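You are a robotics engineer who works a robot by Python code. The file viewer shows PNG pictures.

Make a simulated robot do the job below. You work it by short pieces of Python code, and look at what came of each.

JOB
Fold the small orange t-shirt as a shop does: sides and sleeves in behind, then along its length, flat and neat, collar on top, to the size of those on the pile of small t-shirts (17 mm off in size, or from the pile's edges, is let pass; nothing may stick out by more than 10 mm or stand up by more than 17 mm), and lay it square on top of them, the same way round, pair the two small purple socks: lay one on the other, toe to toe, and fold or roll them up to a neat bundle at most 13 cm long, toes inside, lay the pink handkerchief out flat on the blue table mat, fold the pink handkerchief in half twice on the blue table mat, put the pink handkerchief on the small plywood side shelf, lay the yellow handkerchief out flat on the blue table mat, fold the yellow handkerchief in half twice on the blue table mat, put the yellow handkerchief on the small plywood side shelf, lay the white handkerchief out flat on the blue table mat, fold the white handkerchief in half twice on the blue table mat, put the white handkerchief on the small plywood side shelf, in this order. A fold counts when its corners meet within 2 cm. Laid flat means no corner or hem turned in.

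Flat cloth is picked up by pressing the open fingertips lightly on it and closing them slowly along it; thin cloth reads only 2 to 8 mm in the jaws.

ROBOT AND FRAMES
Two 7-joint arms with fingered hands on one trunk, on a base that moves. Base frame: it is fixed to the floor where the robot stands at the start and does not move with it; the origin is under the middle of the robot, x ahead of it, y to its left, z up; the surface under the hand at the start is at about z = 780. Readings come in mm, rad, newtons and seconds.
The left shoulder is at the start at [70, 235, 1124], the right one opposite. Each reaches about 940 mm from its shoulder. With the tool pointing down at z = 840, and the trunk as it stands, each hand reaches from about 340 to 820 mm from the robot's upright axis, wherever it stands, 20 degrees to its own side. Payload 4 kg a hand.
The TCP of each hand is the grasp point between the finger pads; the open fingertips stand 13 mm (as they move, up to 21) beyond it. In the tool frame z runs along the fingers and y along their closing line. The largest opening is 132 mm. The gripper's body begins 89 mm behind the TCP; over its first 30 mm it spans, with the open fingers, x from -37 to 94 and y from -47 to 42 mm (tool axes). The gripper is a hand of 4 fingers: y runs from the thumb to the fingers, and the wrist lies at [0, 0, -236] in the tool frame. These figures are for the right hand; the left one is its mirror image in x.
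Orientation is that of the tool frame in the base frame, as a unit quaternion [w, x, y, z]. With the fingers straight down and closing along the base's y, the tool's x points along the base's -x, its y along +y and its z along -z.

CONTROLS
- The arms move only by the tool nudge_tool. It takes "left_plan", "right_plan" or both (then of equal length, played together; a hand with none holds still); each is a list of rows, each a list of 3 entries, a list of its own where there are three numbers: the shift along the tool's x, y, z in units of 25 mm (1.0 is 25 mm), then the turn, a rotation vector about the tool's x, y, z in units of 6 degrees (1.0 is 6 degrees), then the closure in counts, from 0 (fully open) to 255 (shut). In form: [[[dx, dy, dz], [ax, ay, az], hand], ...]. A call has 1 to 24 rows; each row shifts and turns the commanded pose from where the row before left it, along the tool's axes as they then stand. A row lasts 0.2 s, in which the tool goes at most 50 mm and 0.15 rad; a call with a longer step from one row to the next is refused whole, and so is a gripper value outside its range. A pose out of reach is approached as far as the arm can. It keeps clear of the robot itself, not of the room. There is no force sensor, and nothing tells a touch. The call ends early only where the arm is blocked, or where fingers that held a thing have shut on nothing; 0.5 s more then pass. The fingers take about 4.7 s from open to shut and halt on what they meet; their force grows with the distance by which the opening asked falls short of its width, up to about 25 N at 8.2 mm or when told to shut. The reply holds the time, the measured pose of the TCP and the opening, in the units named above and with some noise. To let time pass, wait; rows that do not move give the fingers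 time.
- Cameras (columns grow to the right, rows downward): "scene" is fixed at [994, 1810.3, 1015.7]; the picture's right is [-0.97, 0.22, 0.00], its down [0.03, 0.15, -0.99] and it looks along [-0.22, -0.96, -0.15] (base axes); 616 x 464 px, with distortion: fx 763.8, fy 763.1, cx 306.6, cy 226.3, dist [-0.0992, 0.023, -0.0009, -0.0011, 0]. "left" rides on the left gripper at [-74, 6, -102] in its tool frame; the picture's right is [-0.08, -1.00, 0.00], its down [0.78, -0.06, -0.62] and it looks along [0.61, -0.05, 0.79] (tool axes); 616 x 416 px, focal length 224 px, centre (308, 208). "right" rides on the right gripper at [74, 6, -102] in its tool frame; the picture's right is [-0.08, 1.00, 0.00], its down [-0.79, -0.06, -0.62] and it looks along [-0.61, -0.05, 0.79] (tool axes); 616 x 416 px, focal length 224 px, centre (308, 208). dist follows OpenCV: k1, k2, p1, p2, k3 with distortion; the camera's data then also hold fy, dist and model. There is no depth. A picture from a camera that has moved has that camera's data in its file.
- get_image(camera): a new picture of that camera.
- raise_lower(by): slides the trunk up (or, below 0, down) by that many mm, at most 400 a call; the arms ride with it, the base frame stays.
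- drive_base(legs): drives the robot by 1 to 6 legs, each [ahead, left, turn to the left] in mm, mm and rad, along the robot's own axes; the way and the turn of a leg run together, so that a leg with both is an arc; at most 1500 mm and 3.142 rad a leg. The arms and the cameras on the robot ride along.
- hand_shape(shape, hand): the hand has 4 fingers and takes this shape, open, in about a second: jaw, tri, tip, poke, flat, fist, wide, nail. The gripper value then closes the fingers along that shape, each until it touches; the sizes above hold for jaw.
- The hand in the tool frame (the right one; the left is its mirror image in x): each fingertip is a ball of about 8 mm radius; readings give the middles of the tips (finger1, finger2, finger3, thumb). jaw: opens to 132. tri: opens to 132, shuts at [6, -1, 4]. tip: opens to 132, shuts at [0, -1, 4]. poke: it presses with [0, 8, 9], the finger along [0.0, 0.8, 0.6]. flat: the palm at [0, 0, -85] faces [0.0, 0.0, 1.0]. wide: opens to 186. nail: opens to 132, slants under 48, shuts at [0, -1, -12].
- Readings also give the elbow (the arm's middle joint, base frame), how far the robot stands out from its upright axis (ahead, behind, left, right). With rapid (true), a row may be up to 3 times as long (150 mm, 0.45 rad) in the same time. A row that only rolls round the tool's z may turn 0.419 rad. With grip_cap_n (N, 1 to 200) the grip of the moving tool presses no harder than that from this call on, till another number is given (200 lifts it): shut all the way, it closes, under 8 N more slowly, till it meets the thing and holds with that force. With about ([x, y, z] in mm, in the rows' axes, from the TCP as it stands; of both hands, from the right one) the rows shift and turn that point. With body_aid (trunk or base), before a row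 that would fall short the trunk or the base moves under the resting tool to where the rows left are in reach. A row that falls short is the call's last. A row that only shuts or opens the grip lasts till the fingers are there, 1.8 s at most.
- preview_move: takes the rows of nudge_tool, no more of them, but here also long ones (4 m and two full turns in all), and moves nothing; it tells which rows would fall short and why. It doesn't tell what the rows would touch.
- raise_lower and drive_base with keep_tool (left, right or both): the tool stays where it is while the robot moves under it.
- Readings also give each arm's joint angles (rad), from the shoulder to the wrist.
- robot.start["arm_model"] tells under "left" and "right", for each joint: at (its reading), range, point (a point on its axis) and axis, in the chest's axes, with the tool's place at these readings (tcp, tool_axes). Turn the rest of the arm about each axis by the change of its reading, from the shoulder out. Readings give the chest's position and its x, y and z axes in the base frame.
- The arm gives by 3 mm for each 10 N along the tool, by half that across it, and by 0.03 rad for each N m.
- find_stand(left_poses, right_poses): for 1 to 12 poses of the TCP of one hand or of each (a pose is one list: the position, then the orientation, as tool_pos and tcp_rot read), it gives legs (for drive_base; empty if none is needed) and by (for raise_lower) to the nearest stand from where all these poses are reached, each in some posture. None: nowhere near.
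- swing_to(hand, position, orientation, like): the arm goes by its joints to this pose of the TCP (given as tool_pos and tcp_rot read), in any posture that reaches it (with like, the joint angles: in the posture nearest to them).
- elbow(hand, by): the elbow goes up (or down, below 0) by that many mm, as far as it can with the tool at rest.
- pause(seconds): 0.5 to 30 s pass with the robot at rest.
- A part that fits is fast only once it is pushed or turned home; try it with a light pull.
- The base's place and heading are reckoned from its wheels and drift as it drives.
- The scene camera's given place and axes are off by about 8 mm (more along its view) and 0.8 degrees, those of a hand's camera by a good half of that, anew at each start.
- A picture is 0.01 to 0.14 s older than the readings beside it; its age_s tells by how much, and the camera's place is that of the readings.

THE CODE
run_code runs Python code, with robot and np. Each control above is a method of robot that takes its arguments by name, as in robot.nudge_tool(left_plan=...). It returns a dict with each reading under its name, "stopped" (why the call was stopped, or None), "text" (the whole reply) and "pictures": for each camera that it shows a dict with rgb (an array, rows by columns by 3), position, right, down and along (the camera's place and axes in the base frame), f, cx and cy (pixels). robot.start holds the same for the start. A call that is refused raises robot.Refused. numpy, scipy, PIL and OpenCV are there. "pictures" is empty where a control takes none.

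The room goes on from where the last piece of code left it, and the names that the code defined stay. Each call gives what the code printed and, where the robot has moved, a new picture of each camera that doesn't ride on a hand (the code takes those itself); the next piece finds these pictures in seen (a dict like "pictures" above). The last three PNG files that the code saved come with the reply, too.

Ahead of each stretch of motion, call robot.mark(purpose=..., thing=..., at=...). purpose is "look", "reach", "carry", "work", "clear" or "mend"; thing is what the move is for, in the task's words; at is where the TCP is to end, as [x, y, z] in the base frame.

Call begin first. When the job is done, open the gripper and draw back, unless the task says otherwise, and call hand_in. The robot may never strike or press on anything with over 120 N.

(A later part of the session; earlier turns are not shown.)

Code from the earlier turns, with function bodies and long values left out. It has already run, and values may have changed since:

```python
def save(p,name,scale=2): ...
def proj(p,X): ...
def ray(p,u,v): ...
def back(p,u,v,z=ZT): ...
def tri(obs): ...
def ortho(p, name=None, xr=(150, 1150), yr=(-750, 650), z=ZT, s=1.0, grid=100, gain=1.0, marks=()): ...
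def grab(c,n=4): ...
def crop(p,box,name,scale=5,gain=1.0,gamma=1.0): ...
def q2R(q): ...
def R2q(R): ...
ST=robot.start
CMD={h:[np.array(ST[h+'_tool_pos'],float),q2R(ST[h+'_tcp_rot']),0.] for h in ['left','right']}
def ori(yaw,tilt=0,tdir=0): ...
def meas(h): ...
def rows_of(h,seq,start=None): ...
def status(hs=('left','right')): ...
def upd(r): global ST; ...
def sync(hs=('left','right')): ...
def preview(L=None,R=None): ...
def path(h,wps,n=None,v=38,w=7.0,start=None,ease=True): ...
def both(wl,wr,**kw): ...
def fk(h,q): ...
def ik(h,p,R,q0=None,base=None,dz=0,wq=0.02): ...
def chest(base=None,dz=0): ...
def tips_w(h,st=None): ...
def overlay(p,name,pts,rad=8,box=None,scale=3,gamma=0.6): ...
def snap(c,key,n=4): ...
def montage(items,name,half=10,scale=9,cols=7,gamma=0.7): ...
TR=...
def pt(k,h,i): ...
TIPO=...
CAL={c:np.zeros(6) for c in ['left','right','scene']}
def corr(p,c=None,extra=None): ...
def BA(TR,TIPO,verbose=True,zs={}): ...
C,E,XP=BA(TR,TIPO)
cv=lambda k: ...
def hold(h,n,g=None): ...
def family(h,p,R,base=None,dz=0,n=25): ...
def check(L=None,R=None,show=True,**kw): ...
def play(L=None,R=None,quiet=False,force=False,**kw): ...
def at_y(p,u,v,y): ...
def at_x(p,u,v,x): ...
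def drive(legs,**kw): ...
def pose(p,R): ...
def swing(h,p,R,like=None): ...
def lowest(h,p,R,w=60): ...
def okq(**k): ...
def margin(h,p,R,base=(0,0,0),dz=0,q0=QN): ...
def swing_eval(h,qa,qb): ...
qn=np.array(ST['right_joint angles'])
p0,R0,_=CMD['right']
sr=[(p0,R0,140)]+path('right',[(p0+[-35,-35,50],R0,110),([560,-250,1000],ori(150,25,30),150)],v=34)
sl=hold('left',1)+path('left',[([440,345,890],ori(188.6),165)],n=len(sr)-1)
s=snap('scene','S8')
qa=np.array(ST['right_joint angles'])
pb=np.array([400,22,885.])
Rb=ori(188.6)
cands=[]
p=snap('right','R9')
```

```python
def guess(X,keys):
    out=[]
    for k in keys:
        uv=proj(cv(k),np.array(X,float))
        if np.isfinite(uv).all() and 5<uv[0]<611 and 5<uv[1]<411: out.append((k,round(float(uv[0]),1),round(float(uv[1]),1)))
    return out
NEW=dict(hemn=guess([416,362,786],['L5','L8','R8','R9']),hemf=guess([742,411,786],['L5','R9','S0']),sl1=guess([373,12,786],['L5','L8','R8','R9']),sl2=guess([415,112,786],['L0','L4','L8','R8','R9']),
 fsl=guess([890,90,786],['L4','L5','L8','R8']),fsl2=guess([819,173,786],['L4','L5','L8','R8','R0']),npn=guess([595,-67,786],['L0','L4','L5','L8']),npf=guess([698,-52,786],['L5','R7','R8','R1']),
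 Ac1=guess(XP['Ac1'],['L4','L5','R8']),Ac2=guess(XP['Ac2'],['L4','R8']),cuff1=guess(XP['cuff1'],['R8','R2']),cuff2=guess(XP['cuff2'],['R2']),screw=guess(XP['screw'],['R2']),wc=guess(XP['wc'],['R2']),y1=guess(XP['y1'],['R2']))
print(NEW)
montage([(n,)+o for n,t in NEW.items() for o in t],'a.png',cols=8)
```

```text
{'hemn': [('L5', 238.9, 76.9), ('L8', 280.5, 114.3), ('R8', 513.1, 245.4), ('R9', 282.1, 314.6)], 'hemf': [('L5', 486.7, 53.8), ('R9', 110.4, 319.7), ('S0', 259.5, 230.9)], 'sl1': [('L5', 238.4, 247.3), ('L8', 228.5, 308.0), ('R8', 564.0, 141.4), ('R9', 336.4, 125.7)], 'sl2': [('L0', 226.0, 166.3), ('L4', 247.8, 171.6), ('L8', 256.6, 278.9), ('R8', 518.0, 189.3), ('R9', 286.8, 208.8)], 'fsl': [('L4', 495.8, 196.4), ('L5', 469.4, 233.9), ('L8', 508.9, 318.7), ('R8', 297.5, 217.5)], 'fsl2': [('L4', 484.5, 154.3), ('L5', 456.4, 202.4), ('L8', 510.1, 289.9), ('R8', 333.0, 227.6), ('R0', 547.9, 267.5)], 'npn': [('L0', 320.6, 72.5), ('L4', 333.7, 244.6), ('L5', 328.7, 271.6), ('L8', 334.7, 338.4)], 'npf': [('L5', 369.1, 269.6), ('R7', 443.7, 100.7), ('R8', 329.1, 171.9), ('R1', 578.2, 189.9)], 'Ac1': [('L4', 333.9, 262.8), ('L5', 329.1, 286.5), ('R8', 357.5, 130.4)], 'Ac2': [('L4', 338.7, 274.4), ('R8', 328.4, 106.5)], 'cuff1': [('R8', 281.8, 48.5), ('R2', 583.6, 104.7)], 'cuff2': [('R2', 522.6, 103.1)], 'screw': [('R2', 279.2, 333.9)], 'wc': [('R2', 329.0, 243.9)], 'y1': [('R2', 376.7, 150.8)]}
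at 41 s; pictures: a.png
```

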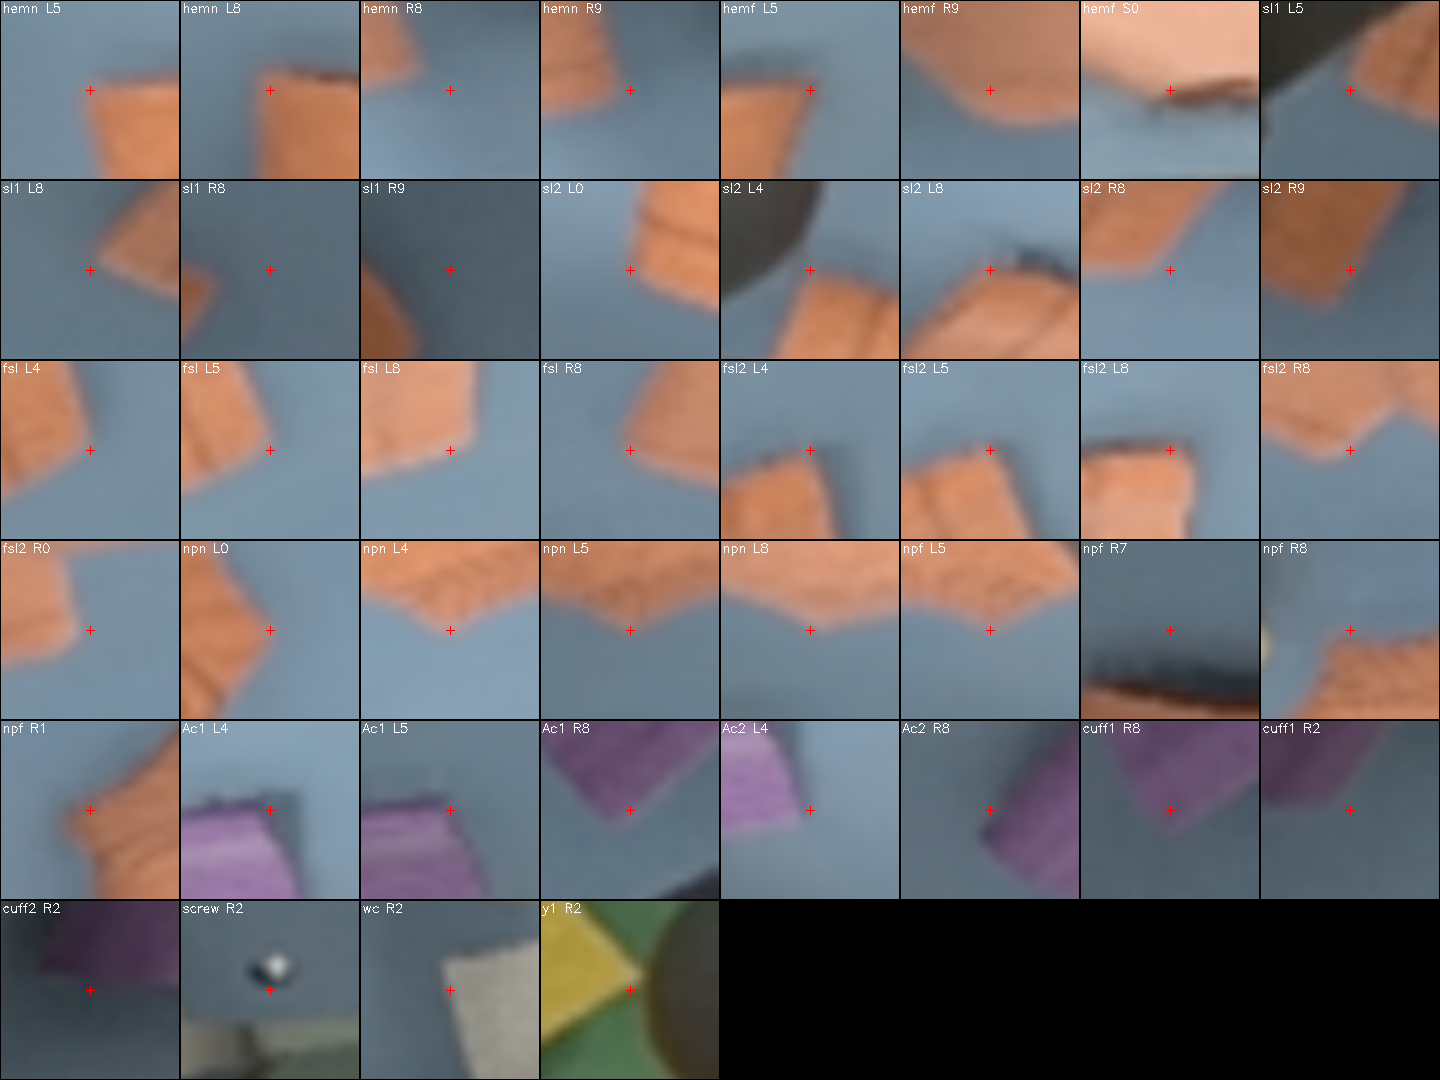

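```python
off={('hemn','L5'):(-1,-0.5),('hemn','L8'):(-1.2,-2.2),('hemn','R8'):(-2.8,-2),('hemn','R9'):(-0.8,1.2),('hemf','L5'):(0.3,-1),('hemf','R9'):(-1,3.3),('hemf','S0'):(-2.3,1),
('sl1','L5'):(-0.3,-0.7),('sl1','L8'):(0.3,-1),('sl1','R8'):(-5.5,1),('sl1','R9'):(-3.3,8),('sl2','L0'):(0,1.3),('sl2','L4'):(0,0),('sl2','L8'):(0.5,-1),('sl2','R8'):(-2.3,0.3),('sl2','R9'):(-1.8,4.2),
('fsl','L4'):(0.3,-0.2),('fsl','L5'):(0.6,-0.5),('fsl','L8'):(2.8,-0.7),('fsl','R8'):(-1.2,0),('fsl2','L4'):(0,0),('fsl2','L5'):(0.4,0),('fsl2','L8'):(2.6,-0.5),('fsl2','R8'):(-2,1.4),('fsl2','R0'):(-1,1.3),
('npn','L0'):(0.3,-0.2),('npn','L4'):(-0.6,0.2),('npn','L5'):(0,0),('npn','L8'):(1.2,0),('npf','L5'):(0.5,-0.1),('npf','R7'):(-9.5,5.5),('npf','R8'):(-2.2,0.5),('npf','R1'):(-3.3,0.7),
('Ac1','L4'):(-1.2,-0.5),('Ac1','L5'):(-1,-0.8),('Ac1','R8'):(-1.7,2),('Ac2','L4'):(-0.6,1.2),('Ac2','R8'):(-1.3,2.6),('cuff1','R8'):(0,3),('cuff1','R2'):(-2,-0.3),('cuff2','R2'):(-6,-1.5),('screw','R2'):(0,-2.2),('wc','R2'):(-0.8,-3),('y1','R2'):(1.5,-1.8)}
for n,t in NEW.items():
    for k,u,v in t:
        TR.setdefault(n,[]).append((k,u+off[n,k][0],v+off[n,k][1]))
TIPO+=[('L8','left',0,241.5,161,2),('L8','left',1,246,197,2),('L8','left',2,249.5,225,2),('L8','left',3,352,205,2.5),('R9','right',0,369.5,153,2),('R9','right',1,365.5,189,2),('R9','right',2,361.5,216.5,2),('R9','right',3,247.5,196.5,2.5)]
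C,E,XP=BA(TR,TIPO)
```

```text
corner [ 319.9 -667.2  788.1] [-0.3  0.1] [-0.2  0.2]
farR [1113.3 -621.7  783.5] [0.7 0.1] [-0.5 -0.2] [-0.  -0.1]
screw [1093.3 -600.6  778.9] [0.  0.2] [-0.1 -0.1] [ 0. -0.]
neck [ 686.9 -436.2  813.4] [-0.4  0.1] [-0.1  0.7] [-0.3  0.3]
y1 [ 647.6 -452.   826.3] [ 0.1 -0.1] [0.6 0.4] [0.2 0.1] [5.  0.5] [-0.4  0. ]
wc [ 799.3 -490.2  785.6] [-1.2 -1.4] [0.4 0.1] [0.2 0.4]
Ac1 [ 603.5 -123.   792.9] [-0.3 -0.5] [-0.3 -0.6] [ 0.3 -0.5] [0.6 0.3] [0.5 0.5] [ 0.6 -0.1]
Ac2 [ 624.1 -176.4  789.8] [ 0.5 -0.1] [ 0.3 -0. ] [ 0.  -0.6] [ 0.  -0.1]
sA1 [335.3 -95.6 782.5] [-0.2  0.3] [-0.1  0.1]
sA2 [ 315.9 -123.1  785.2] [0.  0.2] [0.  0.1] [-0.1  0.2]
sB1 [ 380.5 -431.8  782.7] [-0.3  0.1] [-0.2  0.2]
sB2 [ 352.6 -411.5  786.6] [0.5 0. ] [ 0.3 -0.2] [-0.1  0.3]
cuff1 [ 631.9 -267.6  790.9] [ 0.  -0.1] [1.  0.5] [0.3 0.4] [-0.4 -0.2] [-0.1 -0.3]
cuff2 [ 626.6 -325.4  790.7] [ 0.1 -0.2] [-0.5 -0.7] [0.2 0.1]
sl1 [373.9  14.8 786.2] [-0.3 -0.1] [-0.3 -0.1] [-0.2 -0.2] [ 0.2 -0.1] [0.3 0.3] [-0.1 -0.3]
ua [455.2 103.2 785.4] [-0.1  0.3] [-0.3  0.2]
hemn [416.3 362.5 784.5] [0.2 0.1] [ 0.4 -0.1] [0.2 0.1] [ 0.3 -0.1] [0.  0.2] [0.4 0. ]
fsl [891.9  92.1 786.6] [ 0.3 -0. ] [-2.7 -0.3] [-0.3 -0. ] [-0.3 -0.1] [-0.4 -0.2] [0.1 0.6]
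shelf [ 315.7 -672.3  883.6] [0.1 0.2] [ 0.1 -0.2] [-0.6  0. ]
hemf [745.6 412.6 784.5] [ 0.1 -0.1] [-0.4 -0.4] [ 0.6 -0.1]
sl2 [415.6 113.2 786.8] [ 0.1 -0.6] [-0.7 -0.1] [-0.4  0.3] [-1.  -0.3] [0.3 0.2]
fsl2 [820.4 174.7 788.4] [0.2 0.2] [ 0.  -0.1] [0.2 0.3] [ 0.7 -0.5] [-0.1 -0.5]
npn [596.7 -66.2 786.9] [-0.   0.2] [0.5 0.1] [-0.1  0. ] [-0.1 -0.1]
npf [700.9 -50.9 786.3] [-0.1 -0.1] [ 0.1 -0. ] [0.1 0.4] [-0.2  0.3]
R1 right 0 [-0.2  1.6]; R1 right 1 [0.4 0.7]; R1 right 2 [0.3 1.7]; R1 right 3 [1.2 1. ]; L0 left 0 [-0.3 -1.7]; L0 left 1 [-0.2 -0. ]; L0 left 2 [-0.3  0.3]; L0 left 3 [-1.7 -2.7]; R0 right 0 [0.3 0.6]; R0 right 1 [-0.9 -0.8]; R0 right 2 [ 0.4 -0.1]; R0 right 3 [ 2.3 -0.6]; S0 right 1 [-0.7 -0.3]; S0 right 3 [-0.2 -0.3]; S0 left 0 [ 0.7 -0.4]; S0 left 3 [-0.2 -0.1]; L8 left 0 [-0.5  0.7]; L8 left 1 [1.5 0.3]; L8 left 2 [1.2 1.3]; L8 left 3 [0.5 1. ]; R9 right 0 [-1.3 -1.2]; R9 right 1 [-0.6 -2.3]; R9 right 2 [-1.7  1.3]; R9 right 3 [-3.   0.2]; 
{'left': array([ 6.57, -2.94, -3.17,  0.19, -0.23,  0.22]), 'right': array([-1.5 ,  3.22, -5.53,  0.08,  0.65, -0.63]), 'scene': array([ 4.42, -5.31, -7.85, -0.29,  0.63,  0.78])} {'L0': array([ 1.17,  1.09, -0.74,  0.08, -0.  , -0.07]), 'L4': array([ 0.75,  0.65,  0.57,  0.06, -0.04,  0.09]), 'L5': array([ 1.06,  0.25,  0.06, -0.02, -0.04,  0.05]), 'L8': array([ 0.93, -0.73,  0.21,  0.  , -0.  , -0.16]), 'R0': array([ 0.33,  1.68, -1.01, -0.09,  0.06,  0.12]), 'R1': array([-0.59, -0.33,  0.55, -0.01, -0.01,  0.06]), 'R2': array([ 0.58, -0.44,  1.8 ,  0.02, -0.07,  0.1 ]), 'R7': array([-1.8 , -0.1 , -0.6 , -0.02,  0.03,  0.04]), 'R8': array([-0.84,  0.21,  0.33,  0.03,  0.04,  0.04]), 'R9': array([-1.07, -3.18, -0.53, -0.13,  0.06, -0.07])} 56.12880101609345
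at 41 s; pictures: none, as the robot has not moved
```

```python
CAL.update(C)
hc=(XP['hemn']+XP['hemf'])/2; nc=(XP['npn']+XP['npf'])/2
S_=(nc-hc)*[1,1,0]; Ls=np.linalg.norm(S_); S_/=Ls; V_=np.array([-S_[1],S_[0],0]); 
print(Ls,S_*1000,V_*1000,np.degrees(np.arctan2(V_[1],V_[0])))
for n in ['hemn','hemf','sl1','sl2','ua','fsl','fsl2','npn','npf']: print(n,round((XP[n]-hc)@S_,1),round((XP[n]-hc)@V_,1))
hemL=back(cv('L8'),279.3,112.1,785); slR=back(cv('R9'),333.1,133.7,786); print(hemL,slR)
yaw=np.degrees(np.arctan2(V_[1],V_[0]))+180; Rn=ori(yaw)
gl=hemL+S_*22+V_*19.5; gr=slR-S_*6+V_*22
gl[2]=gr[2]=798
sl,sr=both([(gl+[0,0,25],Rn,180),(gl,Rn,180)],[(gr+[0,0,25],Rn,180),(gr,Rn,180)],n=7)
play(L=sl,R=sr)
def look2(key,boxL=(170,90,430,290),boxR=(180,90,440,290),scale=4,gamma=0.7):
    pl=snap('left','L'+key); pr=snap('right','R'+key); crop(pl,boxL,'l.png',scale,gamma=gamma); crop(pr,boxR,'r.png',scale,gamma=gamma)
look2('10')
```

```text
451.2862541193397 [ 150.4 -988.6    0. ] [988.6 150.4   0. ] 8.648803309027581
hemn 0.0 -166.5
hemf -0.0 166.5
sl1 337.4 -260.8
sl2 246.4 -204.7
ua 262.3 -167.0
fsl 338.9 263.0
fsl2 246.5 204.7
npn 451.0 -52.7
npf 451.5 52.7
[415.3 363.3 785. ] [374.9  18.9 786. ]
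left pos [439.  344.6 797.8] err [ 1.1  0.1 -0.2] rot err deg [-0.2 -0.  -0.1] w 38.1 g 180 
   q [2.059, 0.822, -2.225, 2.19, -1.15, 0.093, -0.14] elbow [303.1, 575.9, 1226.0] 
   tips [[-22.2, 27.3, 6.1], [0.0, 27.8, 5.6], [23.8, 27.9, 5.7], [-0.1, -27.7, 3.1]]
right pos [394.9  28.3 798.8] err [-0.8  0.1  0.8] rot err deg [-0.2 -0.  -0.1] w 39.2 g 180 
   q [1.922, 0.372, -1.986, 2.206, -1.157, 0.089, 0.065] elbow [386.0, -233.0, 1226.9] 
   tips [[22.2, 26.9, 4.6], [0.0, 27.8, 5.1], [-23.1, 27.6, 4.6], [-0.1, -29.2, 2.5]]
t 43.7 base [-3.0, 103.0, 0.004] chest [13.6, 103.5, 1124.8] stopped None
at 44 s; pictures: scene, l.png, r.png
```

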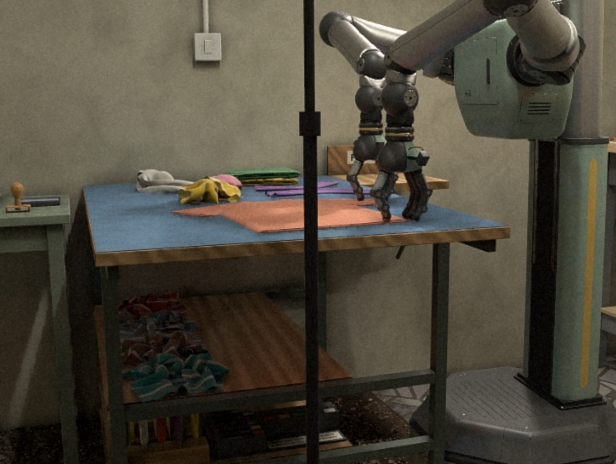

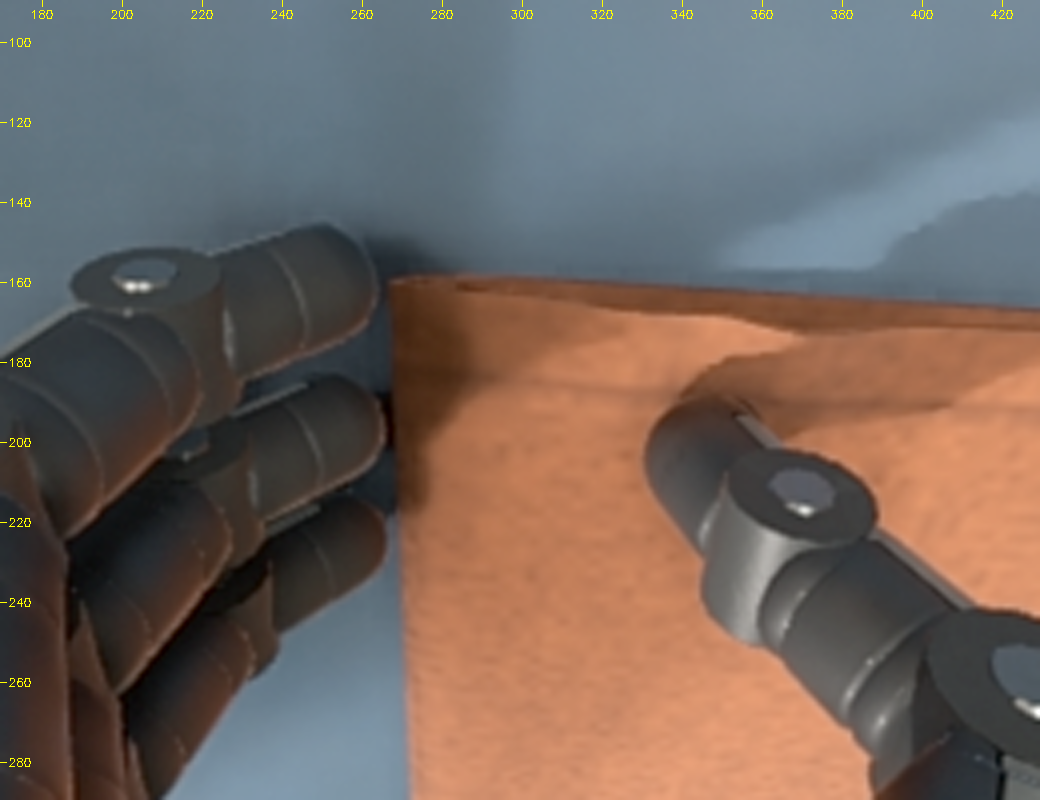

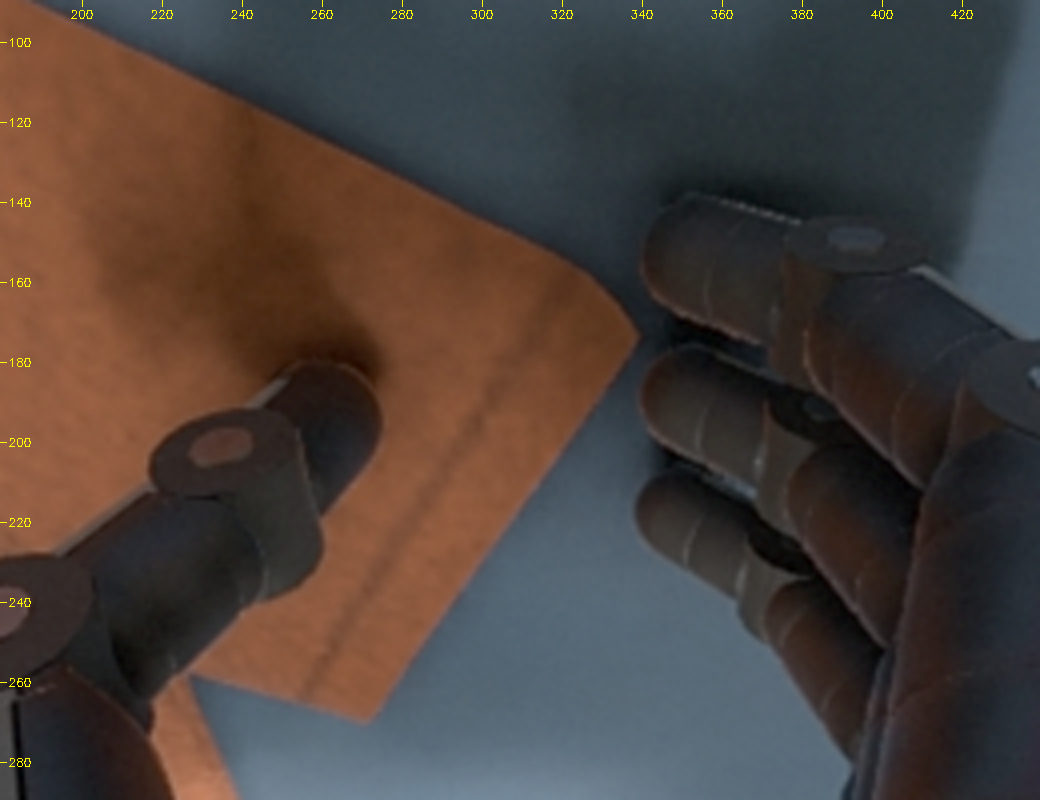

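```python
def step(h,d,g=None,n=1):
    p,R,g0=CMD[h]; return [(p+np.array(d,float)*(i+1)/n,R,g0 if g is None else g) for i in range(n)]
play(L=step('left',[0,0,-4]),R=step('right',[0,0,-4]))
look2('11')
```

```text
left pos [438.9 344.6 797.4] err [1.  0.1 3.4] rot err deg [-0.1 -0.4 -0.1] w 38.1 g 180 
   q [2.054, 0.822, -2.225, 2.19, -1.148, 0.084, -0.14] elbow [304.1, 575.8, 1225.0] 
   tips [[-22.2, 27.3, 6.1], [0.0, 27.8, 5.6], [23.8, 27.9, 5.7], [-0.1, -27.7, 3.1]]
right pos [395.4  28.6 797.4] err [-0.3  0.4  3.4] rot err deg [-0.2 -0.4 -0.2] w 39.5 g 180 
   q [1.918, 0.37, -1.99, 2.203, -1.157, 0.079, 0.066] elbow [387.2, -231.9, 1226.1] 
   tips [[22.2, 26.9, 4.6], [0.0, 27.8, 5.1], [-23.1, 27.6, 4.6], [-0.3, -28.1, 2.6]]
t 44.4 base [-3.0, 103.0, 0.004] chest [12.2, 103.4, 1125.1] stopped None
at 44 s; pictures: scene, l.png, r.png
```

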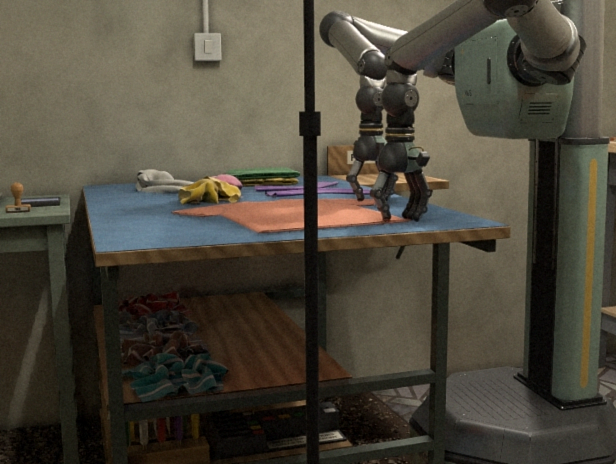

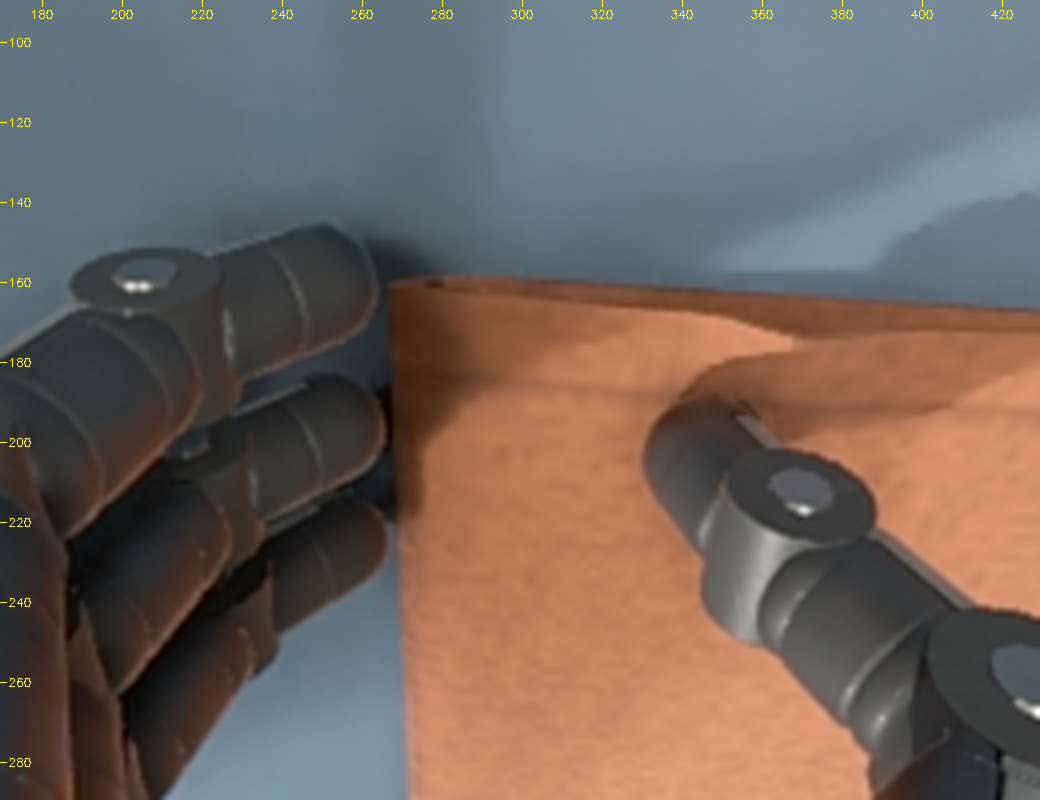

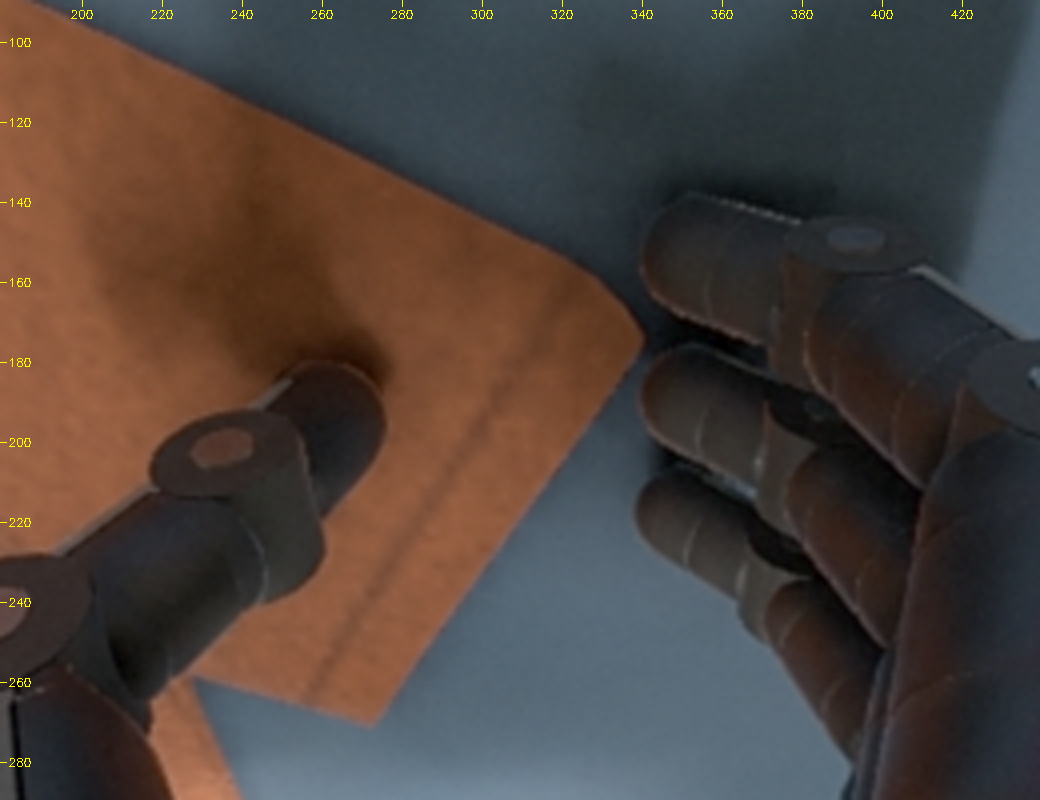

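```python
def pinch_rows(h,z,shift,g1=255,n=8,extra=1):
    p,R,g0=CMD[h]; p=p.copy(); p[2]=z; shift=np.array(shift,float)
    out=[(p+shift*(i+1)/n,R,g0+(g1-g0)*(i+1)/n) for i in range(n)]
    return out+[out[-1]]*extra
robot.mark(purpose='work',thing='small orange t-shirt',at=list(CMD['left'][0]+V_*16))
play(L=pinch_rows('left',796,V_*16),R=pinch_rows('right',796,V_*16))
look2('12')
```

```text
left pos [453.6 346.3 797.3] err [-0.1 -0.6  1.3] rot err deg [-0.2  0.1 -0.2] w 4.5 g 255.0 
   q [2.046, 0.808, -2.222, 2.133, -1.15, 0.112, -0.18] elbow [307.0, 572.0, 1225.0] 
   tips [[-23.4, -2.5, 0.1], [-0.6, 15.1, 5.9], [22.6, 1.6, 0.9], [0.6, -1.8, -1.8]]
right pos [410.9  30.8 796.6] err [-0.6  0.2  0.6] rot err deg [-0.1  0.1 -0.1] w 5.2 g 255.0 
   q [1.913, 0.365, -1.993, 2.147, -1.157, 0.103, 0.016] elbow [388.1, -230.1, 1224.0] 
   tips [[23.8, -1.5, 0.2], [0.0, 12.7, 5.2], [-23.2, -0.7, 0.3], [0.2, -2.0, -2.0]]
t 46.7 base [-3.0, 103.0, 0.004] chest [13.5, 103.5, 1124.8] stopped None
at 47 s; pictures: scene, l.png, r.png
```

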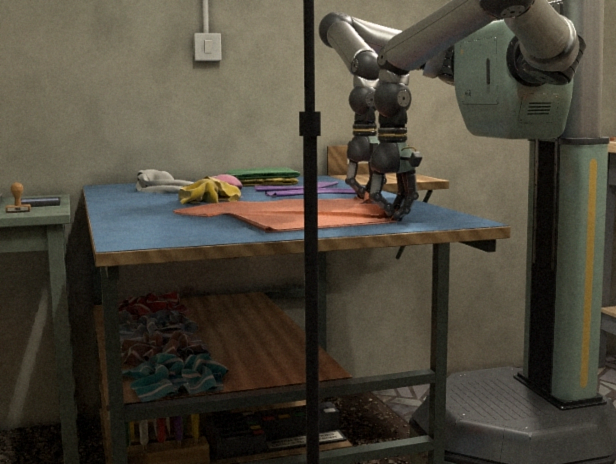

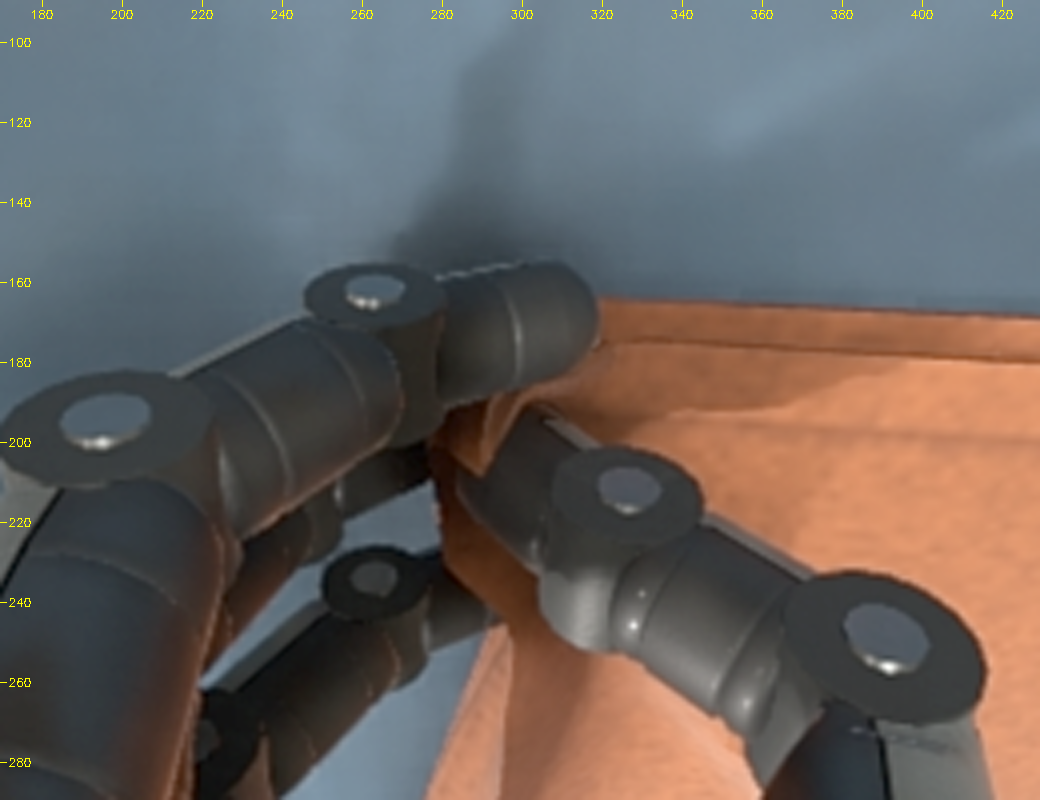

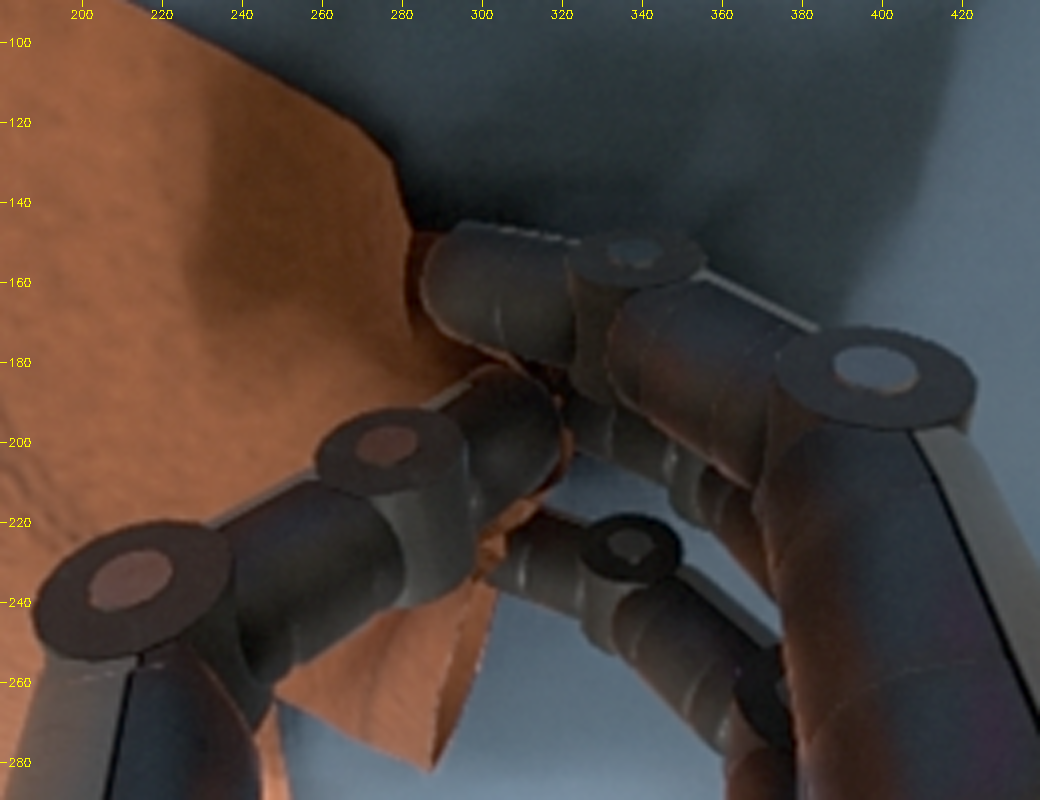

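```python
pl0,pr0=CMD['left'][0].copy(),CMD['right'][0].copy()
loc=lambda p:np.array([(p-hc)@S_,(p-hc)@V_])
ll,lr=loc(pl0),loc(pr0); print(ll,lr)
def frame(t,cx=465,y0=385):
    a=np.radians(8.65*(1-t)); V=np.array([np.cos(a),np.sin(a),0]); S=np.array([V[1],-V[0],0]); o=hc*(1-t)+np.array([cx,y0,hc[2]])*t; return o,S,V,np.degrees(a)
def wp(l,t,z,tilt):
    o,S,V,a=frame(t); p=o+S*l[0]+V*l[1]; p[2]=z; return (p,ori(180+a,tilt,180+a),255)
ts=[0.03,0.12,0.23,0.34,0.45,0.56,0.67,0.78,0.88,0.96,1.0]
zs=[804,811]+[814]*9
sl=[wp(ll,t,z,14*t) for t,z in zip(ts,zs)]; sr=[wp(lr,t,z,20*t) for t,z in zip(ts,zs)]
print(sl[-1][0],sr[-1][0])
robot.mark(purpose='work',thing='small orange t-shirt',at=list(sl[-1][0]))
play(L=sl,R=sr)
pl=snap('left','L13'); pr=snap('right','R13'); save(pl,'l.png'); save(pr,'r.png'); s=snap('scene','S13'); crop(s,(170,140,520,260),'s.png',4,gamma=0.8)
```

```text
[  21.1 -131.9] [ 327.5 -221.2]
[333.1 363.9 814. ] [243.8  57.5 814. ]
left pos [334.1 364.1 812.9] err [ 1.   0.2 -1.1] rot err deg [-0.2 -0.2  0.1] w 0.0 g 255 
   q [2.107, 0.935, -2.238, 2.358, -1.255, 0.29, -0.248] elbow [273.1, 602.9, 1224.1] 
   tips [[-23.9, -4.7, -0.2], [0.7, 16.1, 6.5], [23.6, -3.3, 0.5], [0.3, 0.2, -1.3]]
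right pos [243.9  58.2 813.8] err [ 0.1  0.7 -0.2] rot err deg [ 0.1  0.3 -0.2] w 0.0 g 255 
   q [1.805, 0.312, -1.836, 2.356, -1.124, 0.328, 0.475] elbow [401.1, -211.1, 1196.0] 
   tips [[23.6, -6.9, 0.7], [0.1, 15.3, 7.1], [-24.0, -7.3, -0.1], [0.2, 0.6, -0.5]]
t 49.7 base [-3.0, 103.0, 0.004] chest [13.8, 103.6, 1125.9] stopped None
at 50 s; pictures: scene, l.png, r.png, s.png
```

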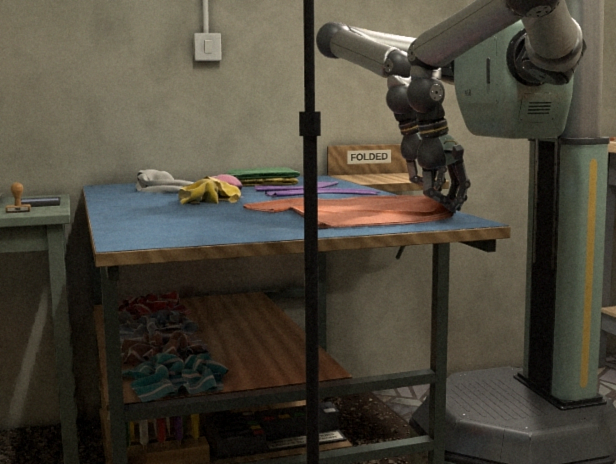

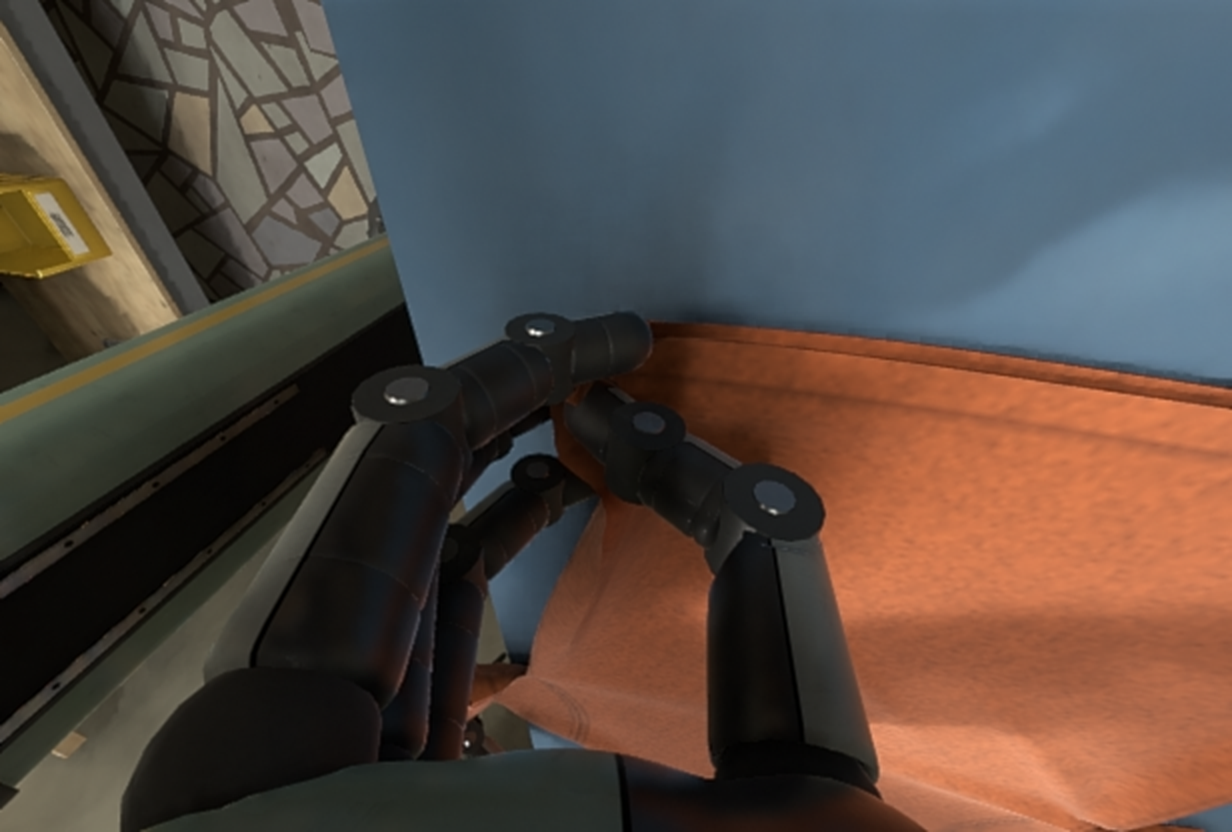

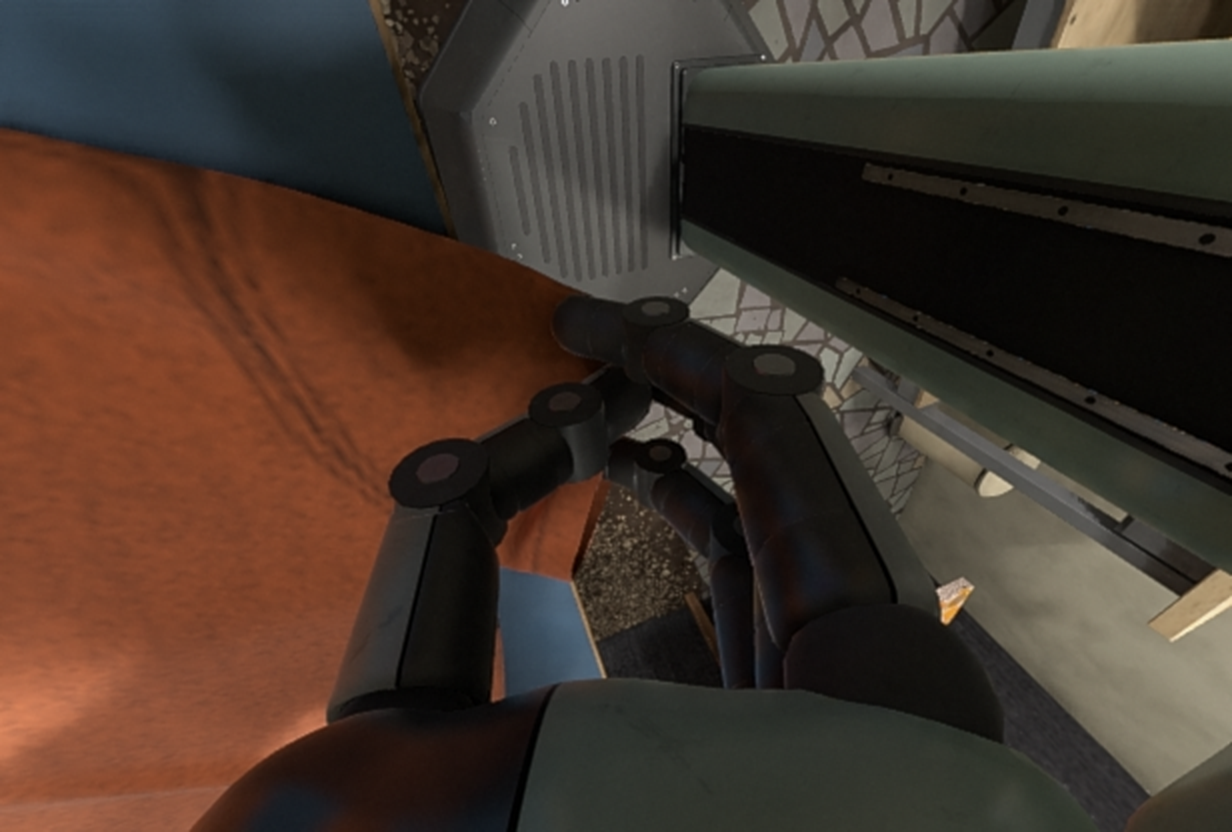

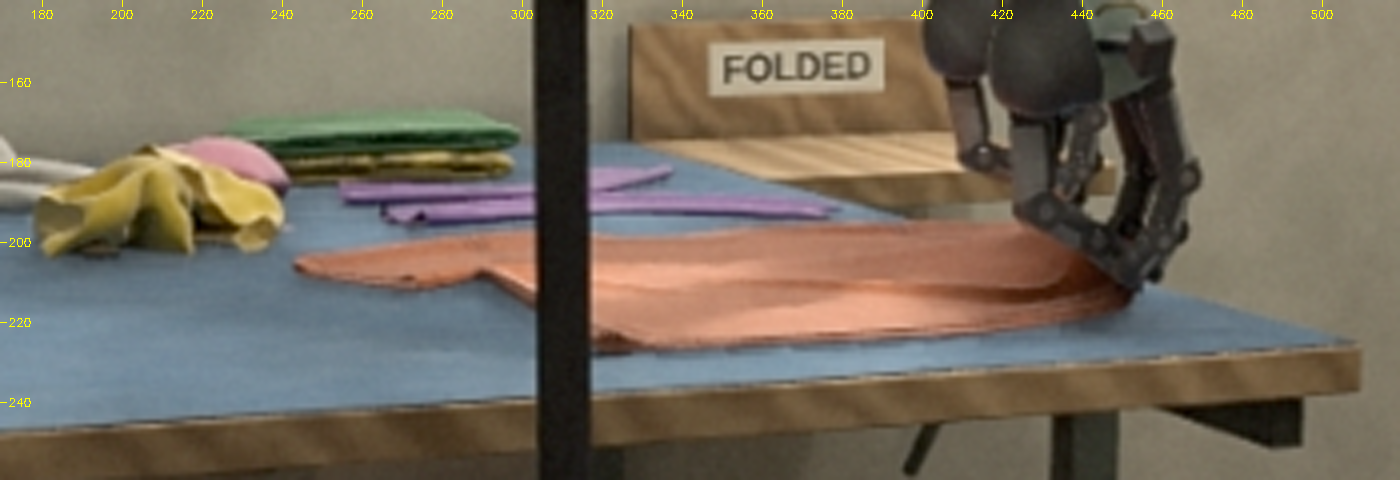

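```python
ortho(cv('S13'),'a.png',z=787,xr=(200,800),yr=(-150,480),s=1.8,grid=50)
ortho(cv('L13'),'b.png',z=787,xr=(200,800),yr=(-150,480),s=1.8,grid=50)
ortho(cv('R13'),'c.png',z=787,xr=(200,800),yr=(-150,480),s=1.8,grid=50,gain=1.4)
print(back(cv('S13'),242.5,205.5,787),back(cv('S13'),272,211,787),back(cv('S13'),290,207,788))
```

```text
[716.2  43.1 787. ] [667.9 158.1 787. ] [616.6 112.7 788. ]
at 50 s; pictures: a.png, b.png, c.png
```

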